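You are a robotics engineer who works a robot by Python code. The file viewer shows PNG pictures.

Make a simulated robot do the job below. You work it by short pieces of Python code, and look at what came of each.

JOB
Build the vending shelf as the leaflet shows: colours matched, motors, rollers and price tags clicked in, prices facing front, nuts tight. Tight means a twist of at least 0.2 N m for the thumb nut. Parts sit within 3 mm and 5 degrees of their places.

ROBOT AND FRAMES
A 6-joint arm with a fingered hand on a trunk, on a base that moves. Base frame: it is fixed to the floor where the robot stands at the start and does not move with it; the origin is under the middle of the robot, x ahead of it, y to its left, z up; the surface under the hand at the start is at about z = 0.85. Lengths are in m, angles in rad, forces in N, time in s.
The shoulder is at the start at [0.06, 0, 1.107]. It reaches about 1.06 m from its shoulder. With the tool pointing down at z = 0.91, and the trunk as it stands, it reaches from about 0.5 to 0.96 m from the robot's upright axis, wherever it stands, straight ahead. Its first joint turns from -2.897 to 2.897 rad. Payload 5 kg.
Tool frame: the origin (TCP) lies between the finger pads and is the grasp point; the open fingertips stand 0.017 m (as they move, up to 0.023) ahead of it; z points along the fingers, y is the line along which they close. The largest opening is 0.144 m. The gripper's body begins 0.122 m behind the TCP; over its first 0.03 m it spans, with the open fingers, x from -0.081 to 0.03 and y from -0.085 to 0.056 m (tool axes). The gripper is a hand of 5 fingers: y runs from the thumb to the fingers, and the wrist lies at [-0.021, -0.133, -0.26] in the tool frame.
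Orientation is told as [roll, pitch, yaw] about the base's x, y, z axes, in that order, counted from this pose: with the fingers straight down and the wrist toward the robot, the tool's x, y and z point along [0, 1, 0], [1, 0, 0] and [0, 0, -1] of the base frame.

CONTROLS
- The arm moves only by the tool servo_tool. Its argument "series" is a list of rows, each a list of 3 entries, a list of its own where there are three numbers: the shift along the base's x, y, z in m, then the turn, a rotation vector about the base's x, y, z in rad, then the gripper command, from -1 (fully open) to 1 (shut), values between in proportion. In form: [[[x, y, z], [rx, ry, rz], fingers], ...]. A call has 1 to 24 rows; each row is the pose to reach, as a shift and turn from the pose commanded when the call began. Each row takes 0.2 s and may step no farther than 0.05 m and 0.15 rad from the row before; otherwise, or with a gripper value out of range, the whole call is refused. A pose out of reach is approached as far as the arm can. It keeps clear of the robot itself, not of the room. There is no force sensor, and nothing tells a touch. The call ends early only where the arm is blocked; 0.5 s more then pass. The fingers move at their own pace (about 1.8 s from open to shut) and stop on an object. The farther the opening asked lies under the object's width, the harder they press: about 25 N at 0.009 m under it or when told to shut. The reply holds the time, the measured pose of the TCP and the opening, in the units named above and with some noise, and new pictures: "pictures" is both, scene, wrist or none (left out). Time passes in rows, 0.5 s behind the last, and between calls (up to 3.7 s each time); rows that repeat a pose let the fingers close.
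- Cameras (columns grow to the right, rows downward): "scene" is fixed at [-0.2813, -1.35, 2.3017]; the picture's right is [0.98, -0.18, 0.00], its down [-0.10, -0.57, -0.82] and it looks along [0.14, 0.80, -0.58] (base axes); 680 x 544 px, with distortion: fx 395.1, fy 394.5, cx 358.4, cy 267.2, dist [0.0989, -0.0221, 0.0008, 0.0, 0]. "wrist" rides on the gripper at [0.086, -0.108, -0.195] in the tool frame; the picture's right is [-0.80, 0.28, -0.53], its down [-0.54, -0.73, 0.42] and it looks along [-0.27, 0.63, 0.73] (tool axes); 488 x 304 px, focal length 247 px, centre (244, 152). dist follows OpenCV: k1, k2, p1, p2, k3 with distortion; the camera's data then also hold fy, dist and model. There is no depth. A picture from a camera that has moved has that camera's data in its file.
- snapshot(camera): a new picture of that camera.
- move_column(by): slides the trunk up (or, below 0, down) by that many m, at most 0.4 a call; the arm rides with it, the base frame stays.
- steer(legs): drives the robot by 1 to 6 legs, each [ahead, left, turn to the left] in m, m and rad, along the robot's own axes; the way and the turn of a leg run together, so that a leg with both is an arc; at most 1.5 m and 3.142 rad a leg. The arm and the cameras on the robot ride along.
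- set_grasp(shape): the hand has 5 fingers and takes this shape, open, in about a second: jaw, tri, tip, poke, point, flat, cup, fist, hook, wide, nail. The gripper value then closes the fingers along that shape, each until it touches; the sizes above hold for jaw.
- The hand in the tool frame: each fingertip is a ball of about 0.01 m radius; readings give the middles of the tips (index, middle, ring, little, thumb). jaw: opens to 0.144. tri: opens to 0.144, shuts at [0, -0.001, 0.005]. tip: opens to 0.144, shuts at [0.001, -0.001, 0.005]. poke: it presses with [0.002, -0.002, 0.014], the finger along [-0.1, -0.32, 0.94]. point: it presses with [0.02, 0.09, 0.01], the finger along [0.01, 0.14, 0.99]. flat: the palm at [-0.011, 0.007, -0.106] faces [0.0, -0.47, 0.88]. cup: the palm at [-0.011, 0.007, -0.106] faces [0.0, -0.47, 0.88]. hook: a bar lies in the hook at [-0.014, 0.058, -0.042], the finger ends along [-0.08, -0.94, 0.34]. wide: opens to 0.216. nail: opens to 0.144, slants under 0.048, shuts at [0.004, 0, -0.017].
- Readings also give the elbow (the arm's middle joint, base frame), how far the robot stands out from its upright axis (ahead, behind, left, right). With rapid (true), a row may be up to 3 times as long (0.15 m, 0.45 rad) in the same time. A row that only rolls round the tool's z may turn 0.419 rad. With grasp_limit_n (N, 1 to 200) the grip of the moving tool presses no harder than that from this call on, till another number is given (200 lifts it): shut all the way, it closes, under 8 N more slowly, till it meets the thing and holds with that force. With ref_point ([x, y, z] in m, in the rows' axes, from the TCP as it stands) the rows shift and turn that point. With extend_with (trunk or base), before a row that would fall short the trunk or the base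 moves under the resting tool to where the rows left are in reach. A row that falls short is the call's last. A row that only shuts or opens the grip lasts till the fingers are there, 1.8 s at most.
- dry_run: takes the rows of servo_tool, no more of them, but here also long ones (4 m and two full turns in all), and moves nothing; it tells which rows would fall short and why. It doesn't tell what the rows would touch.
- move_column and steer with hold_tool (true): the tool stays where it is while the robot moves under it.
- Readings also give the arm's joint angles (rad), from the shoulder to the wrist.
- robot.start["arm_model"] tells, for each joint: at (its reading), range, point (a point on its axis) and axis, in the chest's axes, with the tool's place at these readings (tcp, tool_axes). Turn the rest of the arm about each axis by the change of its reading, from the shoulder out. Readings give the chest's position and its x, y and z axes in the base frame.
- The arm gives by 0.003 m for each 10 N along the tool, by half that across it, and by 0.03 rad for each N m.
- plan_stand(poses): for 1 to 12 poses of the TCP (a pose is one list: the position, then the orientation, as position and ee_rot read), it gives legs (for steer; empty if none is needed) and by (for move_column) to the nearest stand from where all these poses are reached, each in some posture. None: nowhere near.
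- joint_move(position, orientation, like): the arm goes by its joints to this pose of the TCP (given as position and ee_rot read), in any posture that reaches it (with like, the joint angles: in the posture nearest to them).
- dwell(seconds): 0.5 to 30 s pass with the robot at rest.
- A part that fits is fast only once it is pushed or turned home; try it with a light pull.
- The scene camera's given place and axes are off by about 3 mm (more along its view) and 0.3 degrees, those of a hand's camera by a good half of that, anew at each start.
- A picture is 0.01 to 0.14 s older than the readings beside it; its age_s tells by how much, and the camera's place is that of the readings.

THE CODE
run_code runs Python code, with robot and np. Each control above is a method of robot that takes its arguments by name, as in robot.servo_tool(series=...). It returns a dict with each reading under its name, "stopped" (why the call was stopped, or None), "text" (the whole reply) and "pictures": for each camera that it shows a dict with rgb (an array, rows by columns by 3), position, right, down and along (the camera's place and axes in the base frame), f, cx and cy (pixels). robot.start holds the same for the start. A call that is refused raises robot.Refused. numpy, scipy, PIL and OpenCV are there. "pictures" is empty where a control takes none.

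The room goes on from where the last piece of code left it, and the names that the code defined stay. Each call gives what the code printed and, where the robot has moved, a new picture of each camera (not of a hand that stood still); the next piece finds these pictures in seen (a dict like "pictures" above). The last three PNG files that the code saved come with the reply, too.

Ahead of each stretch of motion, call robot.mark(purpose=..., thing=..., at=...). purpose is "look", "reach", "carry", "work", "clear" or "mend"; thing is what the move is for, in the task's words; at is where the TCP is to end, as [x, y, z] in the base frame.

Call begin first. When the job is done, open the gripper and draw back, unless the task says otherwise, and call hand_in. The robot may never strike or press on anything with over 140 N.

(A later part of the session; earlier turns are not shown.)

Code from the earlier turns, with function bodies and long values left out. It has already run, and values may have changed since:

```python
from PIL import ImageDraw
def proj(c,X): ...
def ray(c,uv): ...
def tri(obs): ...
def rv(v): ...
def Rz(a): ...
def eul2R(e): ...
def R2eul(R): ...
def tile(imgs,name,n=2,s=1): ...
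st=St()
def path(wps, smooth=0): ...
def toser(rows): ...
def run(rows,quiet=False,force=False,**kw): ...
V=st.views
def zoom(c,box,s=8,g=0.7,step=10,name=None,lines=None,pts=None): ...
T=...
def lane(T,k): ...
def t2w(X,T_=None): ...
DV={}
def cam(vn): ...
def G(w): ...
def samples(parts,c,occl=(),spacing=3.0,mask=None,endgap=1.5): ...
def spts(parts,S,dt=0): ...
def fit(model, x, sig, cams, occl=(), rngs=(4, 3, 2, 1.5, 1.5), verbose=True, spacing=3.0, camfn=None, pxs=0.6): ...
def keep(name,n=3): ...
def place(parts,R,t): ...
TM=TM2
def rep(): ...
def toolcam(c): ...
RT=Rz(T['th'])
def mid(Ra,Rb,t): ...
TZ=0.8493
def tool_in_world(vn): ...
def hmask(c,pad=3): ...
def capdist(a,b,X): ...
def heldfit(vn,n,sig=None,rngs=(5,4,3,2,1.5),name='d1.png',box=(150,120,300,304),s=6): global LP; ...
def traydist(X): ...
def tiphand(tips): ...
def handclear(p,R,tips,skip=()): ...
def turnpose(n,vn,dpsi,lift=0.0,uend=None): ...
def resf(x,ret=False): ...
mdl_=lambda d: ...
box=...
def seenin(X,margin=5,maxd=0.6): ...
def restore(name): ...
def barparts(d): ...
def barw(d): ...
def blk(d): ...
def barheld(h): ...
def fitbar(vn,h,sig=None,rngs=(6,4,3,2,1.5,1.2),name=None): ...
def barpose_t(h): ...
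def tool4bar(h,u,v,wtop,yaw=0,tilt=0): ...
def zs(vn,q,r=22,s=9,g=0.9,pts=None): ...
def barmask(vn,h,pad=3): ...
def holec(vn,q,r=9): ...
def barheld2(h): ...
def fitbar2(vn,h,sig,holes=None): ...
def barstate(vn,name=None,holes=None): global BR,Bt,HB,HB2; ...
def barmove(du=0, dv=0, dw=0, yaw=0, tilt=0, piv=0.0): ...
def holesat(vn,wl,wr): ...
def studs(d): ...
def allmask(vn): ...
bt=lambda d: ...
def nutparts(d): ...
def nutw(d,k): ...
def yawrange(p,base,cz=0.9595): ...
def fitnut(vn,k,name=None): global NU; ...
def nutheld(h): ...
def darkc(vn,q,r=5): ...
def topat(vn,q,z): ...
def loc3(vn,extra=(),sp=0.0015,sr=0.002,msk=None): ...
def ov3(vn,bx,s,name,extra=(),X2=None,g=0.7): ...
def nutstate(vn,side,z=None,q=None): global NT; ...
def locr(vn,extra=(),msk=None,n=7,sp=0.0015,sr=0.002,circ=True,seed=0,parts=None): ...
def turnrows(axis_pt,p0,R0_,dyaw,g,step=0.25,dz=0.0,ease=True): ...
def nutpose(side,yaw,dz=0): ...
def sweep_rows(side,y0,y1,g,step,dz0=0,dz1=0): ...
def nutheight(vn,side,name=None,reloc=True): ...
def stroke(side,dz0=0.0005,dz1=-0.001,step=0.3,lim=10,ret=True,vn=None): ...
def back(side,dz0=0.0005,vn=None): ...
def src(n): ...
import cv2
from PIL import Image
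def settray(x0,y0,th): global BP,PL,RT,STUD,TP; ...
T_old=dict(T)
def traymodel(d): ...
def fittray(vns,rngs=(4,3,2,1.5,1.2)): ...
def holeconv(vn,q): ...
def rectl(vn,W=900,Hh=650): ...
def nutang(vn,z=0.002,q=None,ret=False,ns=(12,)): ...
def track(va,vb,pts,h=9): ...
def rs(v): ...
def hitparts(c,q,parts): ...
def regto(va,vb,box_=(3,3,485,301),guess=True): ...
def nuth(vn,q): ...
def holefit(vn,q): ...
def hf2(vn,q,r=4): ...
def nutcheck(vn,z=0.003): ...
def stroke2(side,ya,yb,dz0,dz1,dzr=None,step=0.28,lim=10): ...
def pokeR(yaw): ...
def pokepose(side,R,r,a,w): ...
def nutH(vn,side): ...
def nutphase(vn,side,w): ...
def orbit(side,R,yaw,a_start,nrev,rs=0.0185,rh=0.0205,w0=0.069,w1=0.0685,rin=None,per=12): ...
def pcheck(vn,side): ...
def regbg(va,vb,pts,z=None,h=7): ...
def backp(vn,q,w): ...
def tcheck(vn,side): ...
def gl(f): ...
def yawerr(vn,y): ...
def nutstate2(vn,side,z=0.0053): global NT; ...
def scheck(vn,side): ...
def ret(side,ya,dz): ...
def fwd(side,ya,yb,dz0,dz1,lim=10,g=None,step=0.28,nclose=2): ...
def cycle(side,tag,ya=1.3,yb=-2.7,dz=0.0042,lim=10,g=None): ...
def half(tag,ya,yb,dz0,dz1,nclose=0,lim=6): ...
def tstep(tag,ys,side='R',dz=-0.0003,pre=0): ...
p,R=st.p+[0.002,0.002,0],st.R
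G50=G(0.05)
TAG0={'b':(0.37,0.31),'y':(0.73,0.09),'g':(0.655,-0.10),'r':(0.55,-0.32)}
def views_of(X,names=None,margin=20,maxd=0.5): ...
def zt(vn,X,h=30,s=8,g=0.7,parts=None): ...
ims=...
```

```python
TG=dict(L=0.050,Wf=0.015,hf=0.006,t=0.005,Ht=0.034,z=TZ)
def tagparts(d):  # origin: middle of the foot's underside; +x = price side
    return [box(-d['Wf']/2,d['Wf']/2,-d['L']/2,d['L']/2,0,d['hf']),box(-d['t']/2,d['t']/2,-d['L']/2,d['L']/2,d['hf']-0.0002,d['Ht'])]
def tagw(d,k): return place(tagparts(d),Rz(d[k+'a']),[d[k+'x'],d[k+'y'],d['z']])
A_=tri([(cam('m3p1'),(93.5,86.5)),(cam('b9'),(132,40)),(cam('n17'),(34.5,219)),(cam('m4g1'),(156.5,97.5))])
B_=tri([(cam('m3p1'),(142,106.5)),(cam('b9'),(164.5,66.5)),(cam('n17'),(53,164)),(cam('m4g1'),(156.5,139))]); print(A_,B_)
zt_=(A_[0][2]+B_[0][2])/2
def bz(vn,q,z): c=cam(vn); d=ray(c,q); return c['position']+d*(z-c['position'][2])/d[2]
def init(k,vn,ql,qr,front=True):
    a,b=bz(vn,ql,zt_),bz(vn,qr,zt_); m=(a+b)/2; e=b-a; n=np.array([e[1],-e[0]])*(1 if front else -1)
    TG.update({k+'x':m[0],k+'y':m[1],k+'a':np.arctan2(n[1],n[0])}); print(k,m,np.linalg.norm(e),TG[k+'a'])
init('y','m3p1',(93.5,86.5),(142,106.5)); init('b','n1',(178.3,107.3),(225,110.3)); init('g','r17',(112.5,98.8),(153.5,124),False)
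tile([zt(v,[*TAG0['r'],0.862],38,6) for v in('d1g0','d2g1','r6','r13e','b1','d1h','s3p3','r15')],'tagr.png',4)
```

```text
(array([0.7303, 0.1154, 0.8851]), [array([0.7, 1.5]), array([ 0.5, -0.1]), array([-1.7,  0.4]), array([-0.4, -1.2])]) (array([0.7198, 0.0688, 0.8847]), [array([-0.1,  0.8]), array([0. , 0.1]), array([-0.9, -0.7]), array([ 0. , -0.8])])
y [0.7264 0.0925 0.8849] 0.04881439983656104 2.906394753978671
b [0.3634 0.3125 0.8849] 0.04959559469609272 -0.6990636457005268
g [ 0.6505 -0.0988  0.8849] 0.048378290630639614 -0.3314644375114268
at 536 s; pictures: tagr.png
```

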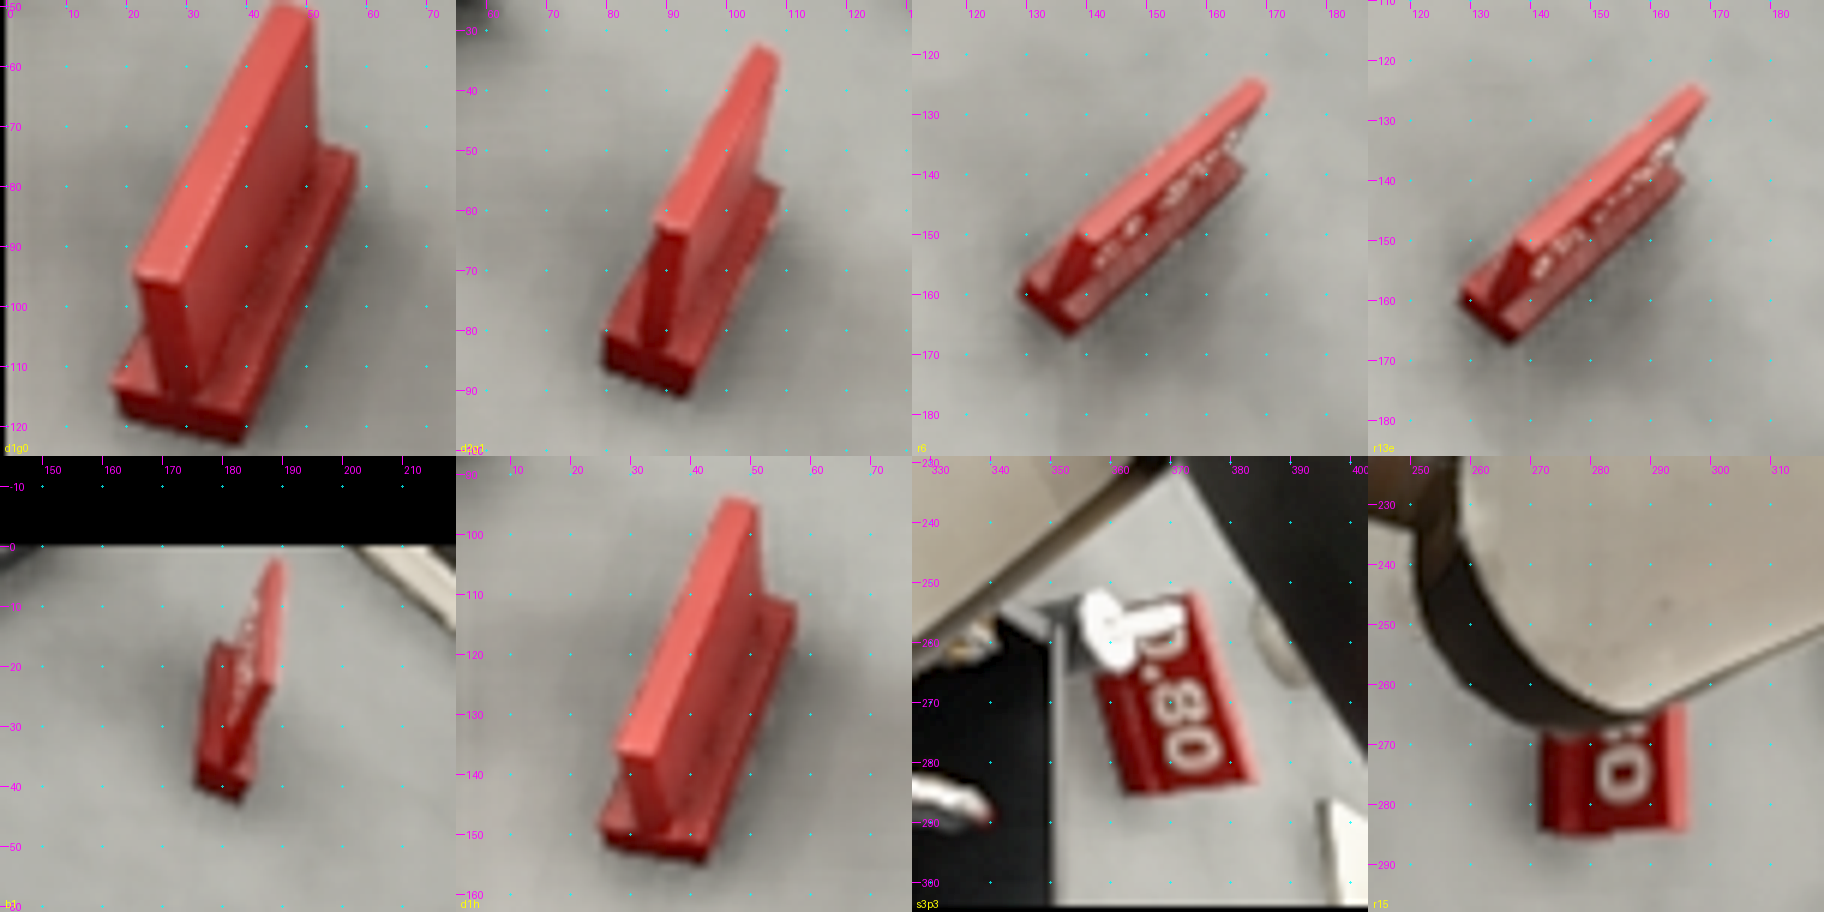

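```python
init('r','r6',(139.5,148.8),(168.5,125)); TG['Ht']=0.036
TV={'y':['m4p5','n17','m4g1','m3p1','b9','k3','q10','m2p1','n9','n15'],'b':['n1','n0','n14','n12','d1p13','r2'],'g':['r17','t3','n17','r14a','r18','r16','m4p5','d3p4'],'r':['r6','r13e','b1','d1g0','d2g1','d1h','d3g1']}
TV['b'].remove('r2')
def tagfit(k,vs,shape=False,rngs=(4,3,2,1.5,1.2),per=0.0012):
    cs=[cam(v) for v in vs]
    for c in cs: c['mask']=hmask(c,2)
    x=dict(TG); sg={k+'x':.004,k+'y':.004,k+'a':.1}
    for i in range(len(vs)):
        for j in 'xyz': x['o%d%s'%(i,j)]=0; sg['o%d%s'%(i,j)]=per
    if shape: sg.update(L=.003,Wf=.002,hf=.002,t=.002,Ht=.003,z=.003)
    d=fit(lambda d:tagw(d,k),x,sg,cs,rngs=rngs,spacing=1.5,verbose=False,camfn=lambda d,i:dict(cs[i],position=cs[i]['position']+[d['o%d%s'%(i,j)] for j in 'xyz']))
    print(k,{n:round(d[n]*1000,1) for n in sg if n[0]!='o'}); return d
out={}
for k in 'ygbr':
    d=tagfit(k,TV[k]); TG.update({n:d[n] for n in(k+'x',k+'y',k+'a')}); out[k]=tagfit(k,TV[k],True,(3,2,1.5,1.2,1.2))
```

```text
r [ 0.5466 -0.3243  0.8849] 0.04763422107477341 1.807383505331716
y {'yx': np.float64(725.5), 'yy': np.float64(92.0), 'ya': np.float64(2907.6)}
y {'yx': np.float64(725.3), 'yy': np.float64(92.1), 'ya': np.float64(2906.0), 'L': np.float64(49.6), 'Wf': np.float64(14.0), 'hf': np.float64(8.1), 't': np.float64(5.1), 'Ht': np.float64(36.6), 'z': np.float64(848.0)}
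g {'gx': np.float64(650.5), 'gy': np.float64(-99.0), 'ga': np.float64(-347.6)}
g {'gx': np.float64(649.9), 'gy': np.float64(-98.9), 'ga': np.float64(-350.8), 'L': np.float64(49.2), 'Wf': np.float64(14.3), 'hf': np.float64(7.6), 't': np.float64(4.8), 'Ht': np.float64(35.0), 'z': np.float64(848.9)}
b {'bx': np.float64(362.1), 'by': np.float64(312.9), 'ba': np.float64(-677.0)}
b {'bx': np.float64(362.7), 'by': np.float64(311.4), 'ba': np.float64(-684.8), 'L': np.float64(48.5), 'Wf': np.float64(13.5), 'hf': np.float64(8.4), 't': np.float64(4.9), 'Ht': np.float64(35.9), 'z': np.float64(849.5)}
r {'rx': np.float64(548.5), 'ry': np.float64(-322.5), 'ra': np.float64(1833.4)}
r {'rx': np.float64(548.3), 'ry': np.float64(-322.7), 'ra': np.float64(1830.4), 'L': np.float64(48.7), 'Wf': np.float64(12.8), 'hf': np.float64(0.1), 't': np.float64(4.4), 'Ht': np.float64(37.1), 'z': np.float64(849.7)}
at 536 s; pictures: none, as the robot has not moved
```

```python
TG.update(L=0.0492,Wf=0.014,hf=0.008,t=0.005,Ht=0.036,z=0.8488)
for k in 'ygbr':
    d=tagfit(k,TV[k]); TG.update({n:d[n] for n in(k+'x',k+'y',k+'a')})
ims=[zt(v,[TG[k+'x'],TG[k+'y'],0.866],38,6,parts=tagw(TG,k)) for k,v in[('y','m3p1'),('y','n17'),('b','n1'),('b','n14'),('g','r17'),('g','n17'),('r','r6'),('r','d1g0')]]
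tile(ims,'tagov.png',4)
print({k:round(float(TM[k])*1000,1) for k in('tu0','tu1','tv','tt','tph','fu','ft','fh','b0','bt','pinu','pinv','pinr','pinh','colr','colh')})
for k in range(4):
    X=t2w([-0.247,lane(T,k),0.004],T_old); print(k,[v[:4] for v in views_of(X,maxd=0.45) if v[4] and v[0][0] not in 'qr'][:14])
```

```text
y {'yx': np.float64(724.7), 'yy': np.float64(92.2), 'ya': np.float64(2906.4)}
g {'gx': np.float64(650.0), 'gy': np.float64(-98.7), 'ga': np.float64(-352.6)}
b {'bx': np.float64(362.4), 'by': np.float64(312.9), 'ba': np.float64(-681.8)}
r {'rx': np.float64(549.5), 'ry': np.float64(-322.2), 'ra': np.float64(1831.1)}
{'tu0': -255.7, 'tu1': -238.2, 'tv': 26.6, 'tt': 1.9, 'tph': 8.3, 'fu': -232.3, 'ft': 2.7, 'fh': 29.4, 'b0': -259.3, 'bt': 3.0, 'pinu': -192.9, 'pinv': 189.8, 'pinr': 3.7, 'pinh': 18.8, 'colr': 8.2, 'colh': 2.0}
0 [('k13', 0.2, -21, 25), ('k15', 0.21, -29, 32), ('k12', 0.22, -29, 31), ('k16', 0.22, -28, 34), ('k16b', 0.22, -28, 34), ('k9', 0.23, -24, 56), ('k8', 0.24, -31, 57), ('k14', 0.26, 20, 40), ('d1p13', 0.28, 99, 48), ('d1p12', 0.3, 99, 52), ('d1p4', 0.31, 99, 53), ('d1p8', 0.31, 99, 53), ('d1p9', 0.31, 99, 52), ('d1p10', 0.31, 99, 52)]
1 [('d1p13', 0.24, 113, 62), ('s4p2', 0.24, 77, 86), ('s4p3', 0.24, 83, 86), ('k13', 0.24, -43, 22), ('k14', 0.25, -4, 44), ('k15', 0.25, -49, 27), ('d1p12', 0.26, 114, 65), ('s4p1', 0.26, 77, 86), ('k12', 0.26, -49, 26), ('k16', 0.26, -48, 29), ('k16b', 0.26, -48, 29), ('d1p4', 0.27, 112, 66), ('d1p8', 0.27, 112, 66), ('d1p9', 0.27, 113, 65)]
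2 [('d2p3', 0.25, 119, 63), ('k14', 0.26, -31, 42), ('d2p2', 0.27, 119, 66), ('d2p1', 0.28, 119, 67), ('d3p4', 0.29, 103, 52), ('d2p0', 0.3, 119, 68), ('d3p3', 0.3, 104, 54), ('d3p2', 0.31, 104, 56), ('b0', 0.31, 5, 68), ('t2', 0.33, -139, 75), ('d3p0', 0.33, 102, 54), ('d3p1', 0.33, 103, 57)]
3 [('d3p4', 0.25, 122, 65), ('d3p3', 0.27, 122, 67), ('d3p2', 0.28, 123, 68), ('d3p0', 0.29, 117, 67), ('d3p1', 0.29, 122, 70), ('b0', 0.32, -36, 67)]
at 536 s; pictures: tagov.png
```

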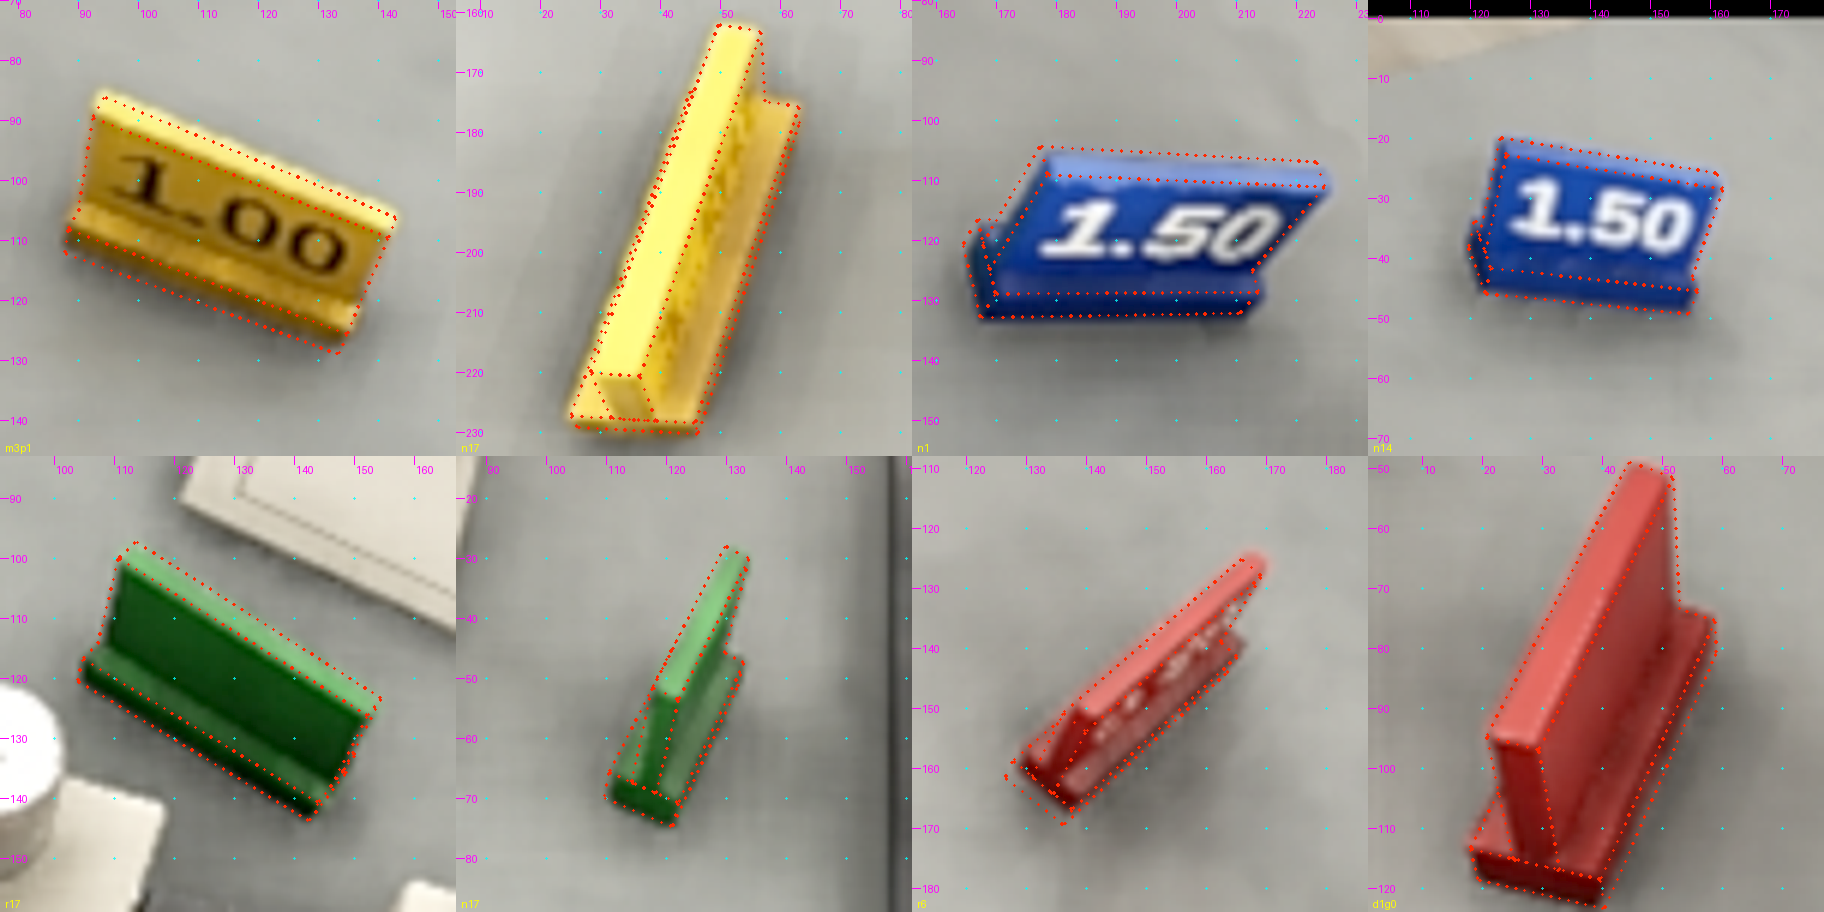

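```python
def pocketparts(d,k,T_=None):
    T_=T_ or T; u0,u1,v,hw,t,h=d['tu0'],d['tu1'],lane(T,k)+d.get('dv',0),d['tv'],d['tt'],d['tph']
    P_=[box(u0-t,u1+t,v+s*hw,v+s*(hw+t),0,h) for s in(-1,1)]+[box(u0-t,u0,v-hw-t/2,v+hw+t/2,0,h),box(u1,u1+t,v-hw-t/2,v+hw+t/2,0,h)]
    return place(P_,Rz(T_['th']),[T_['x0'],T_['y0'],T_['z0']])
PV=[('k13',0),('k14',1),('k9',0),('s4p2',1),('d1p13',1),('b0',2),('d3p4',3),('d2p3',2)]
ims=[zt(v,t2w([-0.247,lane(T,k),0.004],T_old),50,4,0.5) for v,k in PV]; tile(ims,'pock0.png',4)
ims=[zt(v,t2w([-0.247,lane(T,k),0.004],T_old),50,4,0.5,pocketparts(TM,k,T_old)) for v,k in PV]; tile(ims,'pock1.png',4)
tile([zt('s4p2',t2w([-0.247,lane(T,1),0.004],T_old),45,10,0.5),zt('k14',t2w([-0.247,lane(T,1),0.004],T_old),45,10,0.5)],'pock2.png',2)
```

```text
at 536 s; pictures: pock0.png, pock1.png, pock2.png
```

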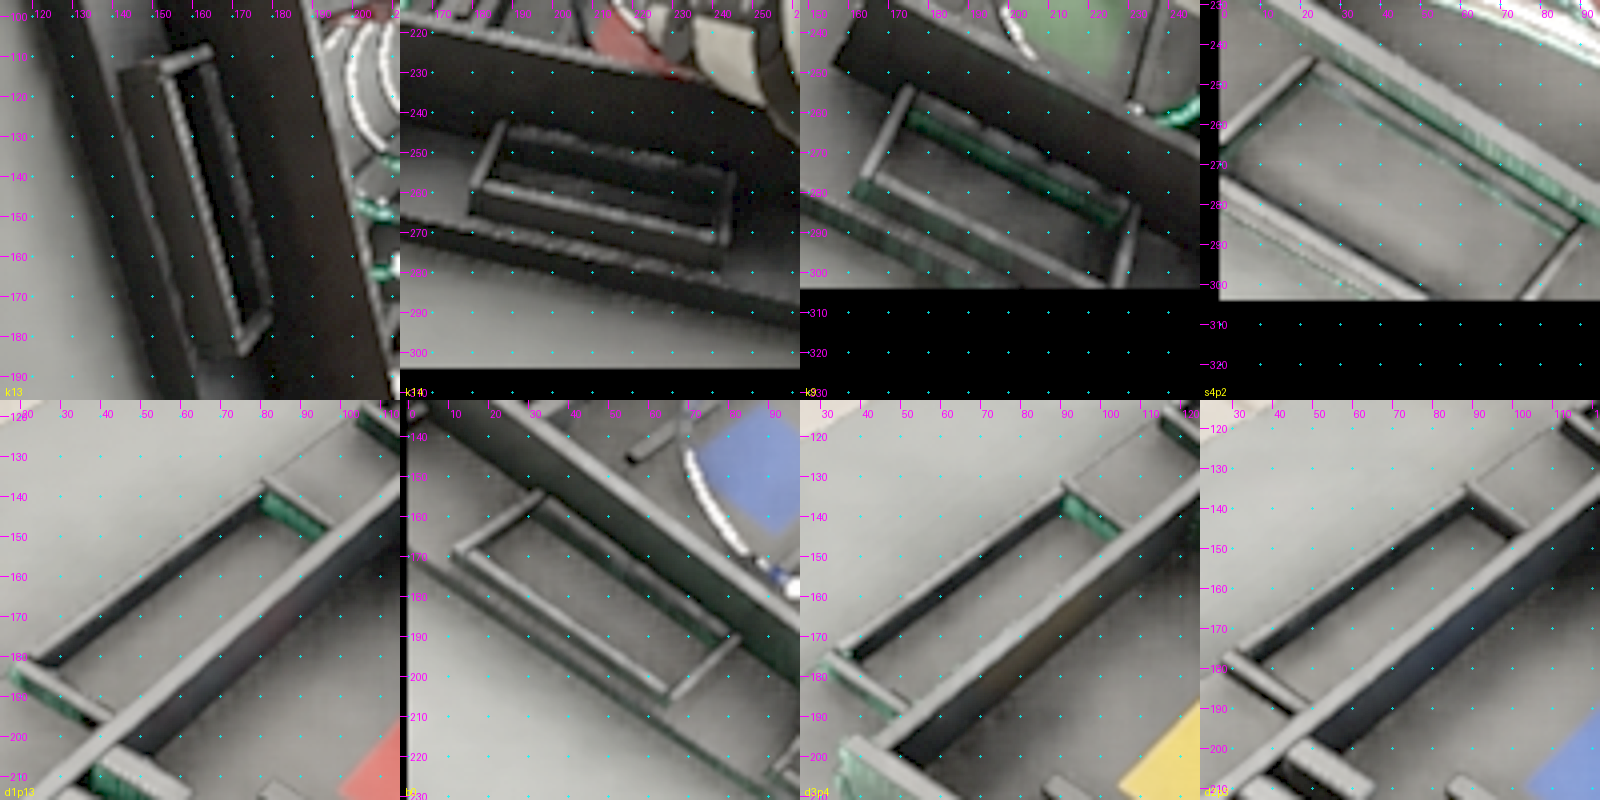

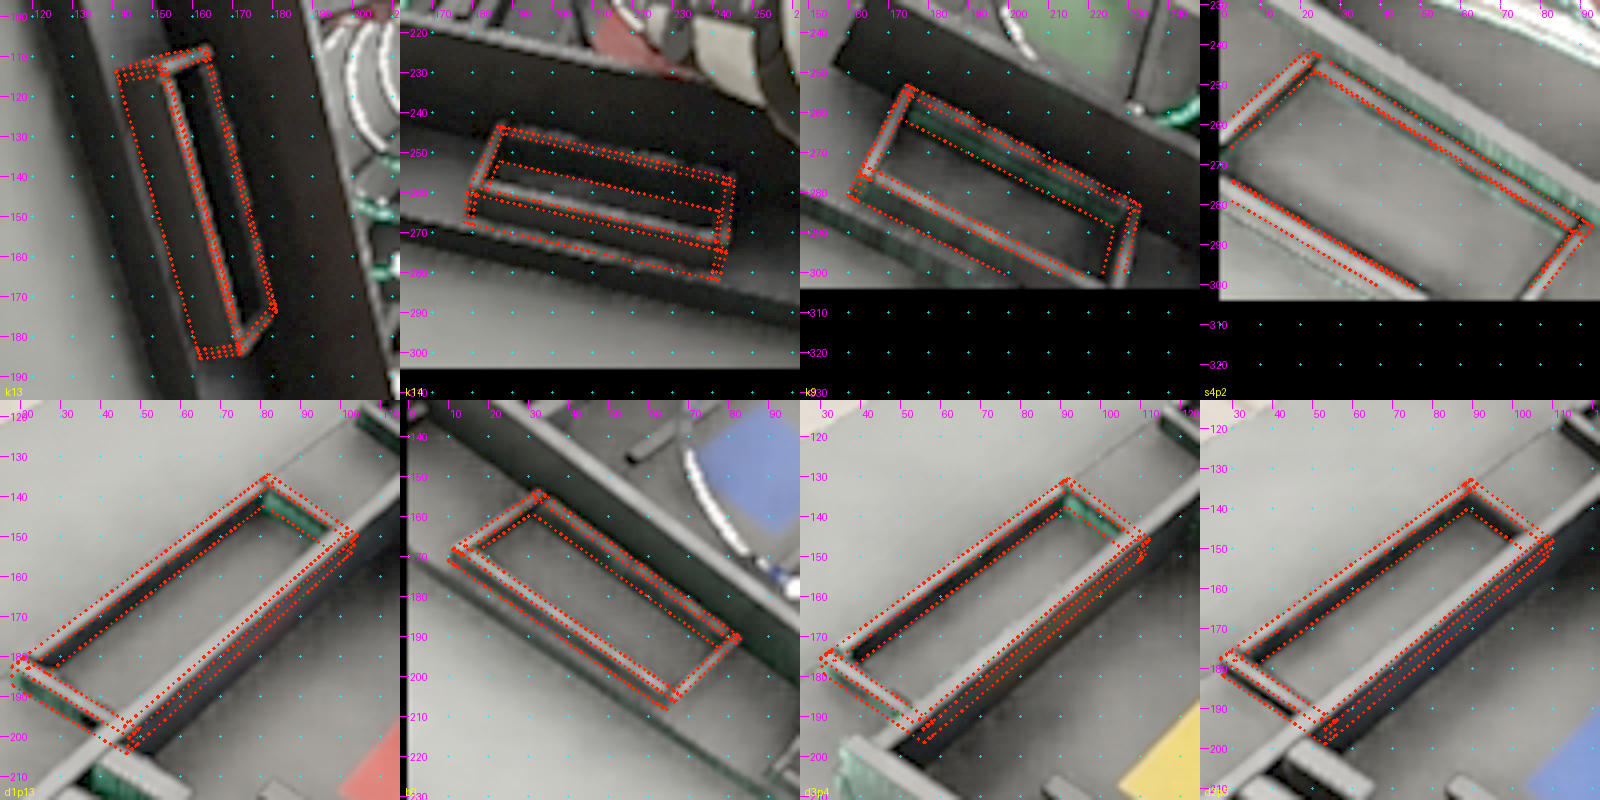

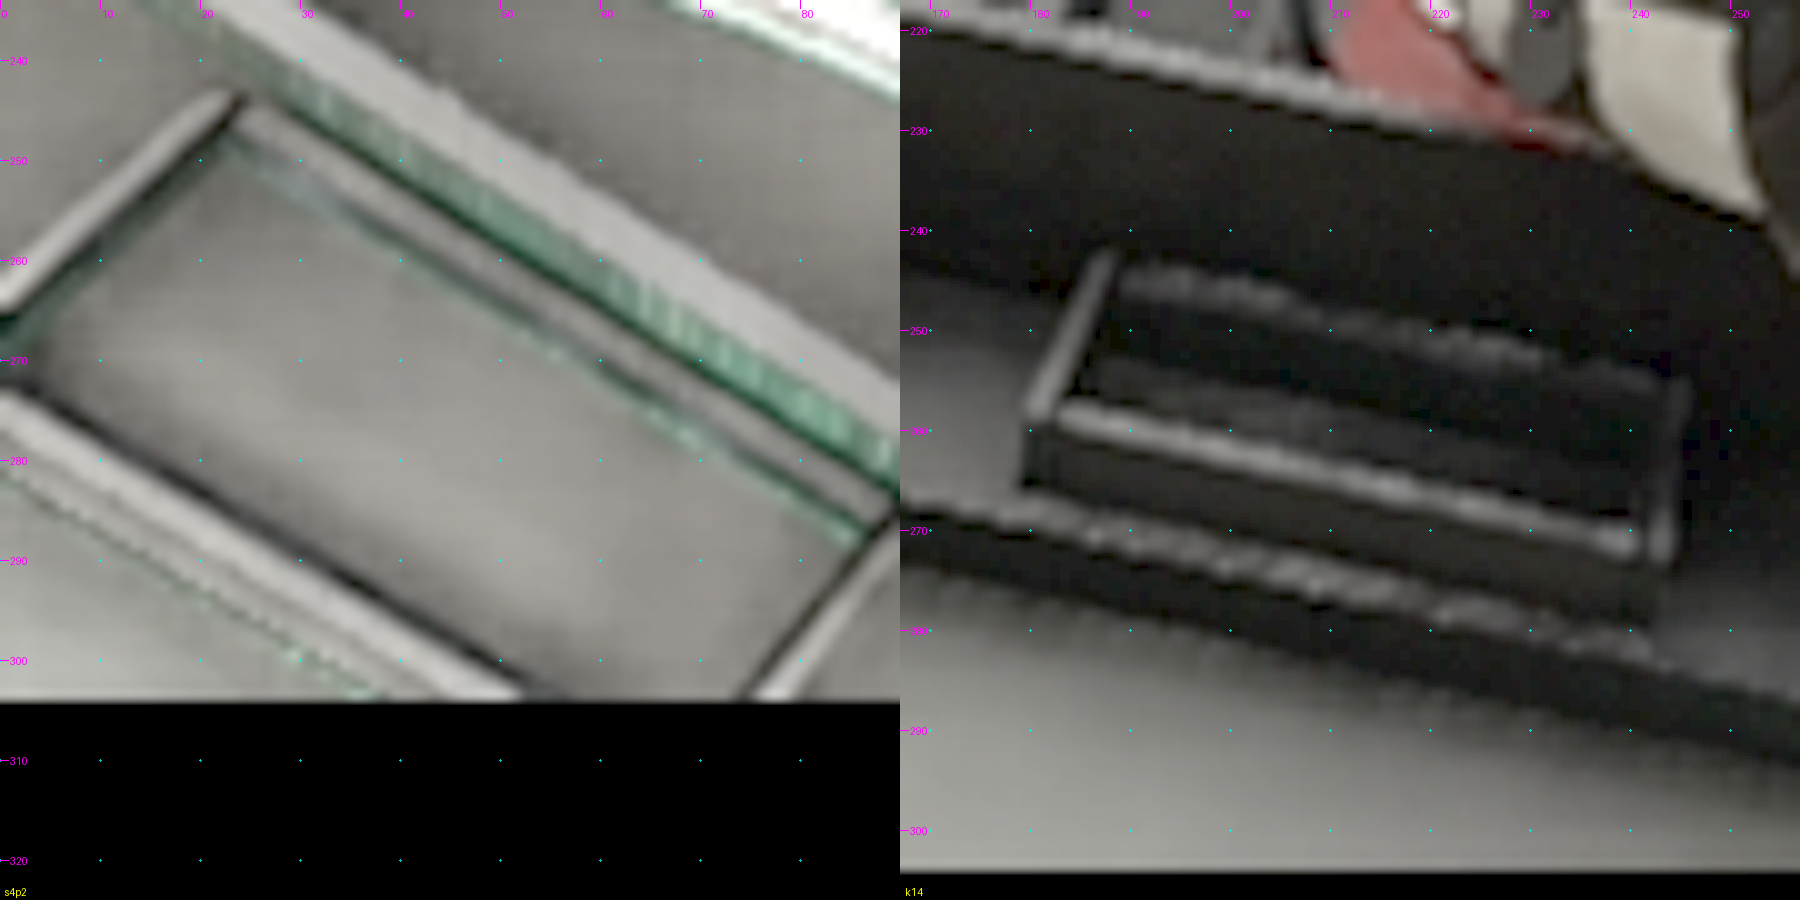

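```python
T3={k:T[k] for k in('x0','y0','th')}; settray(T_old['x0'],T_old['y0'],T_old['th'])
vs=['k13','k14','k9','s4p2','d1p13','b0','d3p4','d2p3','k15','k12']; cs=[cam(v) for v in vs]
for c_ in cs: c_['mask']=hmask(c_,2)
x=dict(TM); x['dv']=0
def allp(d): return sum([pocketparts(d,k) for k in range(4)],[])
fw=place([box(TM['fu']-TM['ft'],TM['fu'],-0.172,0.172,0,TM['fh'])],RT,[T['x0'],T['y0'],T['z0']])
d=fit(allp,x,dict(tu0=.001,tu1=.001,tv=.001,tph=.001,tt=.0005,dv=.001),cs,occl=fw,rngs=(2,1.5,1.2,1.2),spacing=1.5)
PK={k:d[k] for k in('tu0','tu1','tv','tph','tt','dv')}
settray(**T3)
TK={'g':0,'r':1,'b':2,'y':3}; UP=(PK['tu0']+PK['tu1'])/2
def drypose(p,yaw):
    R=eul2R([0,0,yaw]); y0=R2eul(st.R)[2]; hi=np.array([p[0],p[1],0.99])
    rows=[(st.p+(hi-st.p)*t,eul2R([0,0,y0+(yaw-y0)*t]),0) for t in np.linspace(0.125,1,8)]+[(np.array(p),R,0)]
    d=robot.dry_run(series=toser(rows)); return 'ok' if 'every row is in reach' in d['text'] else d['text'][:260]
for k in range(4):
    X=t2w([UP,lane(T,k),0.032]); print(k,X)
    for y in(1.52,-1.62): print('  ',y,drypose(X,y))
for k in 'grby':
    for s in(1,-1):
        y=(TG[k+'a']+s*np.pi/2+np.pi)%(2*np.pi)-np.pi; print(k,round(y,2),drypose([TG[k+'x'],TG[k+'y'],0.881],y))
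```

```text
n [668, 776, 286, 346, 385, 572, 543, 470, 555, 492] med res 0.30 tu0=-255.8(0.0) tu1=-238.2(0.0) tv=26.6(0.0) tph=8.4(0.0) tt=1.9(0.0) dv=-0.1(0.0)
0 [0.3043 0.1164 0.8923]
   1.52 ok
   -1.62 ok
1 [0.3002 0.0315 0.8923]
   1.52 ok
   -1.62 ok
2 [ 0.2961 -0.0535  0.8923]
   1.52 ok
   -1.62 ok
3 [ 0.292  -0.1385  0.8923]
   1.52 would fall short: row 8, 9 (row 8: joint 6 at its end (1 is at the shoulder); short by 0.02 m and 0.14 rad; another posture of the arm reaches the last pose; with extend_with the robot looks for a place from which the rows are in reach)
fingertips at the last 
   -1.62 ok
g 1.22 ok
g -1.92 ok
r -2.88 would fall short: row 8, 9 (row 8: joint 5 at its end (1 is at the shoulder); short by 0.013 m and 0.297 rad; the last pose is in reach with the trunk moved by 0.05 m; with extend_with the robot looks for a place from which the rows are in reach)
fingertips at
r 0.26 ok
b 0.89 ok
b -2.25 ok
y -1.81 would fall short: row 8, 9 (row 8: the arm is stretched; short by 0.028 m and 0.105 rad; another posture of the arm reaches the last pose; with extend_with the robot looks for a place from which the rows are in reach)
fingertips at the last pose, as now bent (
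y 1.34 would fall short: row 8 (row 8: the arm is stretched; short by 0.005 m and 0.017 rad; another posture of the arm reaches the last pose; with extend_with the robot looks for a place from which the rows are in reach)
fingertips at the last pose, as now bent (bas
at 536 s; pictures: scene, wrist
```

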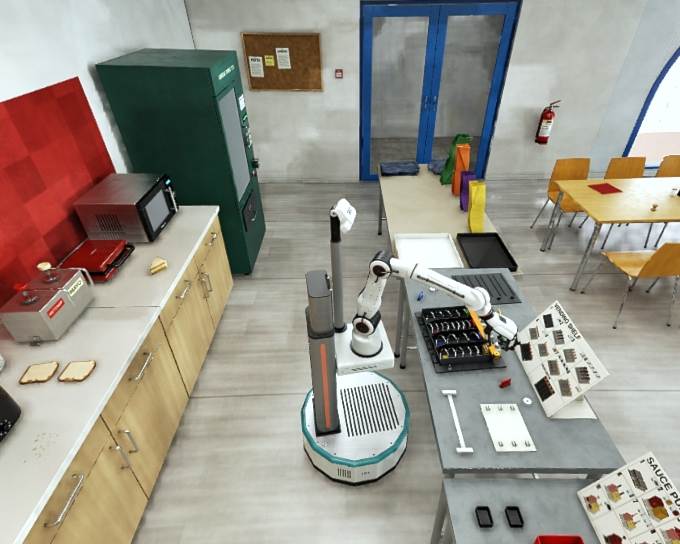

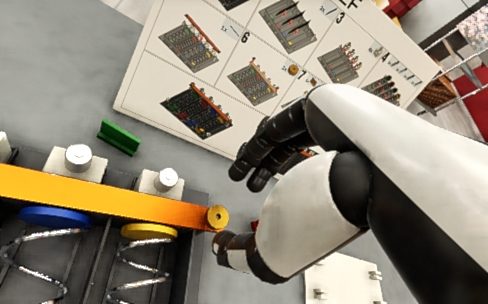

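```python
r=robot.set_grasp(shape='tip'); st.r=r; st.g=-1
GA=G(0.066); HG=0.0275   # height of the fingertips' middles over the tag's underside
def tagyaw(k,near):
    ys=[TG[k+'a']+s*np.pi/2+n*2*np.pi for s in(1,-1) for n in(-1,0,1)]; return min(ys,key=lambda y:abs(y-near))
TIPC=np.array([0.001,0,0.0045])
def tagpick(k,near):
    R=eul2R([0,0,tagyaw(k,near)]); return np.array([TG[k+'x'],TG[k+'y'],TG['z']+HG])-R@TIPC,R
pg,Rg=tagpick('r',0.26)
robot.mark(purpose='reach',thing='red price tag',at=[float(x) for x in pg])
run(path([(pg+[0,0.015,0.08],mid(st.R,Rg,0.8),GA,0.025,0.12),(pg+[0,0,0.034],Rg,GA,0.02)],1)+[(pg+[0,0,0.034],Rg,GA)])
def tagsee(vn,k,name=None,rngs=(5,4,3,2,1.5,1.2)):
    keep(vn); DV[vn]=np.zeros(6); c=cam(vn); c['mask']=hmask(c,2)
    d=fit(lambda d:tagw(d,k),TG,{k+'x':.003,k+'y':.003,k+'a':.04},[c],rngs=rngs,spacing=1.2); pw,Rw=tool_in_world(vn)
    Xt_=(np.array([d[k+'x'],d[k+'y'],TG['z']+HG])-pw)@Rw; n=Rz(d[k+'a'])[:,0]@Rw
    print('grip point in tool',(Xt_*1000).round(1),'normal in tool',n.round(3),'tips',(np.array(st.r['fingertips'])[[0,4]]*1000).round(1).tolist(),'off',((pw-st.p)*1000).round(1))
    if name:
        P_=tagw(d,k); tile([zoom(c,(160,130,300,280),6,0.7),zoom(c,(160,130,300,280),6,0.7,pts=spts(P_,samples(P_,c,(),1.5,None,0.3)))],name,2)
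    return d,Xt_,n
d,Xt_,n_=tagsee('t10','r','t10.png')
```

```text
t 539.7 pos [0.5502, -0.3229, 0.9136] err mm [ 0.5  0.3 -1.2] rot err [ 0.002  0.003 -0.003] w 0.0646 stopped None
n [168] med res 0.14 rx=548.9(0.2) ry=-322.5(0.1) ra=1830.7(4.6)
grip point in tool [-1.5 -0.1 37. ] normal in tool [ 1.    -0.006  0.004] tips [[0.1, 43.3, 6.2], [0.1, -43.3, 3.4]] off [-1.   2.  -1.5]
at 540 s; pictures: scene, wrist, t10.png
```

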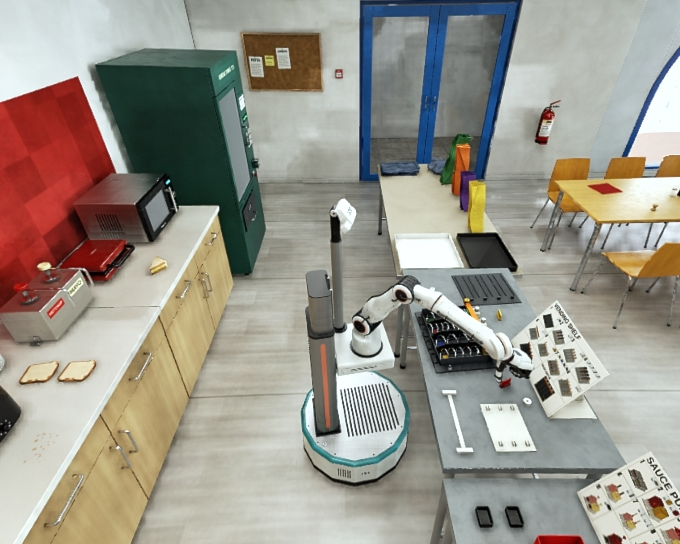

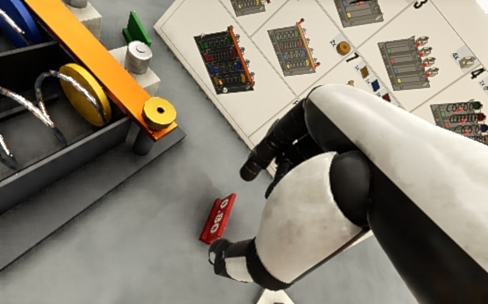

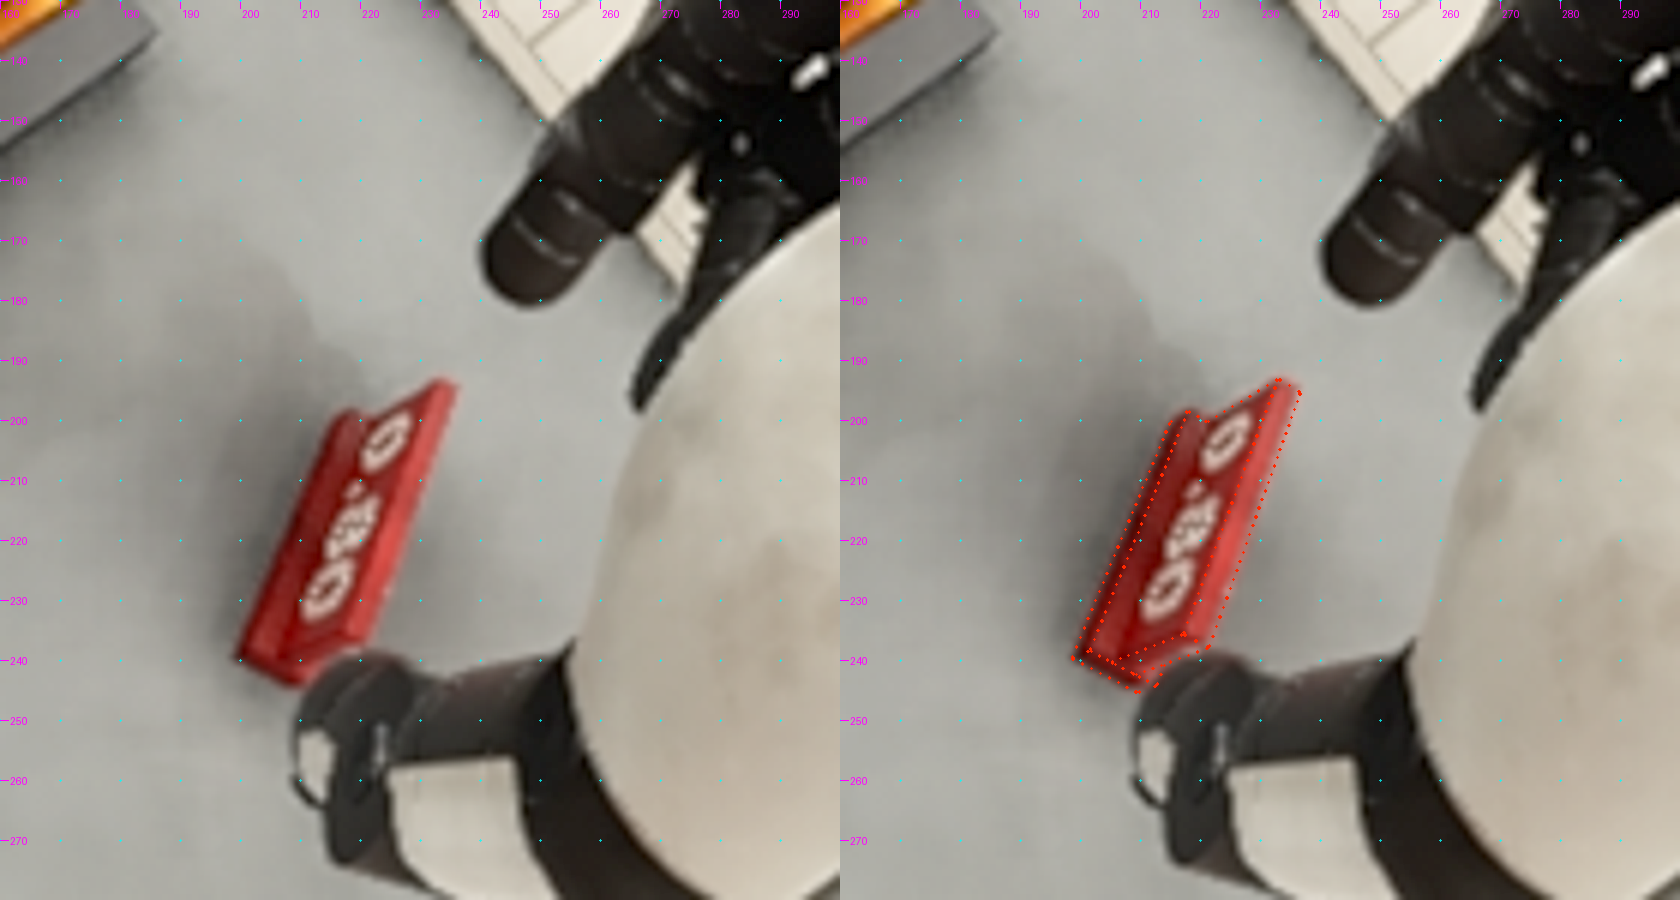

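```python
TIPC=np.array([0.0003,0,0.0045]); GP=G(0.036)
def tagclose(Xt_,n_,lim=12):
    dy=np.arctan2(n_[1],n_[0]) if n_[0]>0 else np.arctan2(-n_[1],-n_[0])
    R=Rz(-dy)@st.R; p=st.p+st.R@Xt_-R@TIPC-[0,0,0.0005]
    run(path([(p+[0,0,0.008],R,GA,0.016),(p,R,GA)])+[(p,R,GP)]*3,grasp_limit_n=lim); return p,R
p,R=tagclose(Xt_,n_); keep('t11')
robot.mark(purpose='carry',thing='red price tag',at=[float(x) for x in t2w([UP,lane(T,1),0.032])])
run(path([(p+[0,0,0.006],R,GP),(p+[0,0,0.03],R,GP,0.024)])); keep('t12')
HT=dict(x=0.0003,y=0,z=0.0045,rx=0,ry=0,rz=0)
RTAG=np.diag([1,-1,-1.])   # tag axes in the tool frame with the price toward tool +x
def tagin(h,s):
    Rl=rv(np.array([h['rx'],h['ry'],h['rz']]))@(RTAG if s>0 else RTAG@Rz(np.pi)); return Rl,np.array([h['x'],h['y'],h['z']])-Rl@np.array([0,0,HG])
def tagheld(vn,s,name=None,h0=None,zs_=0.0008,rngs=(4,3,2,1.5,1.2)):
    c=toolcam(V[vn]); m=np.zeros((304,488),np.uint8)
    tips=np.array(V[vn]['tips'])
    q=proj(c,tips[4]); cv2.circle(m,(int(q[0]),int(q[1])),14,1,-1); cv2.rectangle(m,(int(q[0]),int(q[1])-12),(300,303),1,-1)
    c['mask']=m
    h=fit(lambda h:place(tagparts(TG),*tagin(h,s)),h0 or HT,dict(x=.002,y=.002,z=zs_,rx=.05,ry=.08,rz=.05),[c],rngs=rngs,spacing=1.0)
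    if name:
        P_=place(tagparts(TG),*tagin(h,s)); tile([zoom(c,(190,160,280,260),9,0.7),zoom(c,(190,160,280,260),9,0.7,pts=spts(P_,samples(P_,c,(),1.5,m,0.3)))],name,2)
    return h
h11=tagheld('t11',1); h12=tagheld('t12',1,'t12.png'); print(V['t12']['tips'])
```

```text
t 542.4 pos [0.5504, -0.3252, 0.8816] err mm [ 0.4 -0.3 -0.2] rot err [0.004 0.001 0.   ] w 0.0468 stopped None
t 543.8 pos [0.5497, -0.3265, 0.9128] err mm [-0.3 -1.6  1. ] rot err [0.003 0.001 0.   ] w 0.0464 stopped None
n [193] med res 0.27 x=1.4(0.3) y=-2.0(0.6) z=5.2(0.7) rx=8.4(27.7) ry=-28.2(4.6) rz=12.8(10.9)
n [190] med res 0.20 x=1.9(0.3) y=1.0(0.7) z=4.4(0.7) rx=-14.1(22.6) ry=-33.0(4.5) rz=4.0(9.4)
[[0.0, 0.0314, 0.0048], [-0.0119, -0.0031, -0.0831], [-0.0354, -0.0072, -0.0933], [-0.0521, -0.007, -0.1004], [0.0005, -0.0331, 0.0041]]
at 544 s; pictures: scene, wrist, t12.png
```

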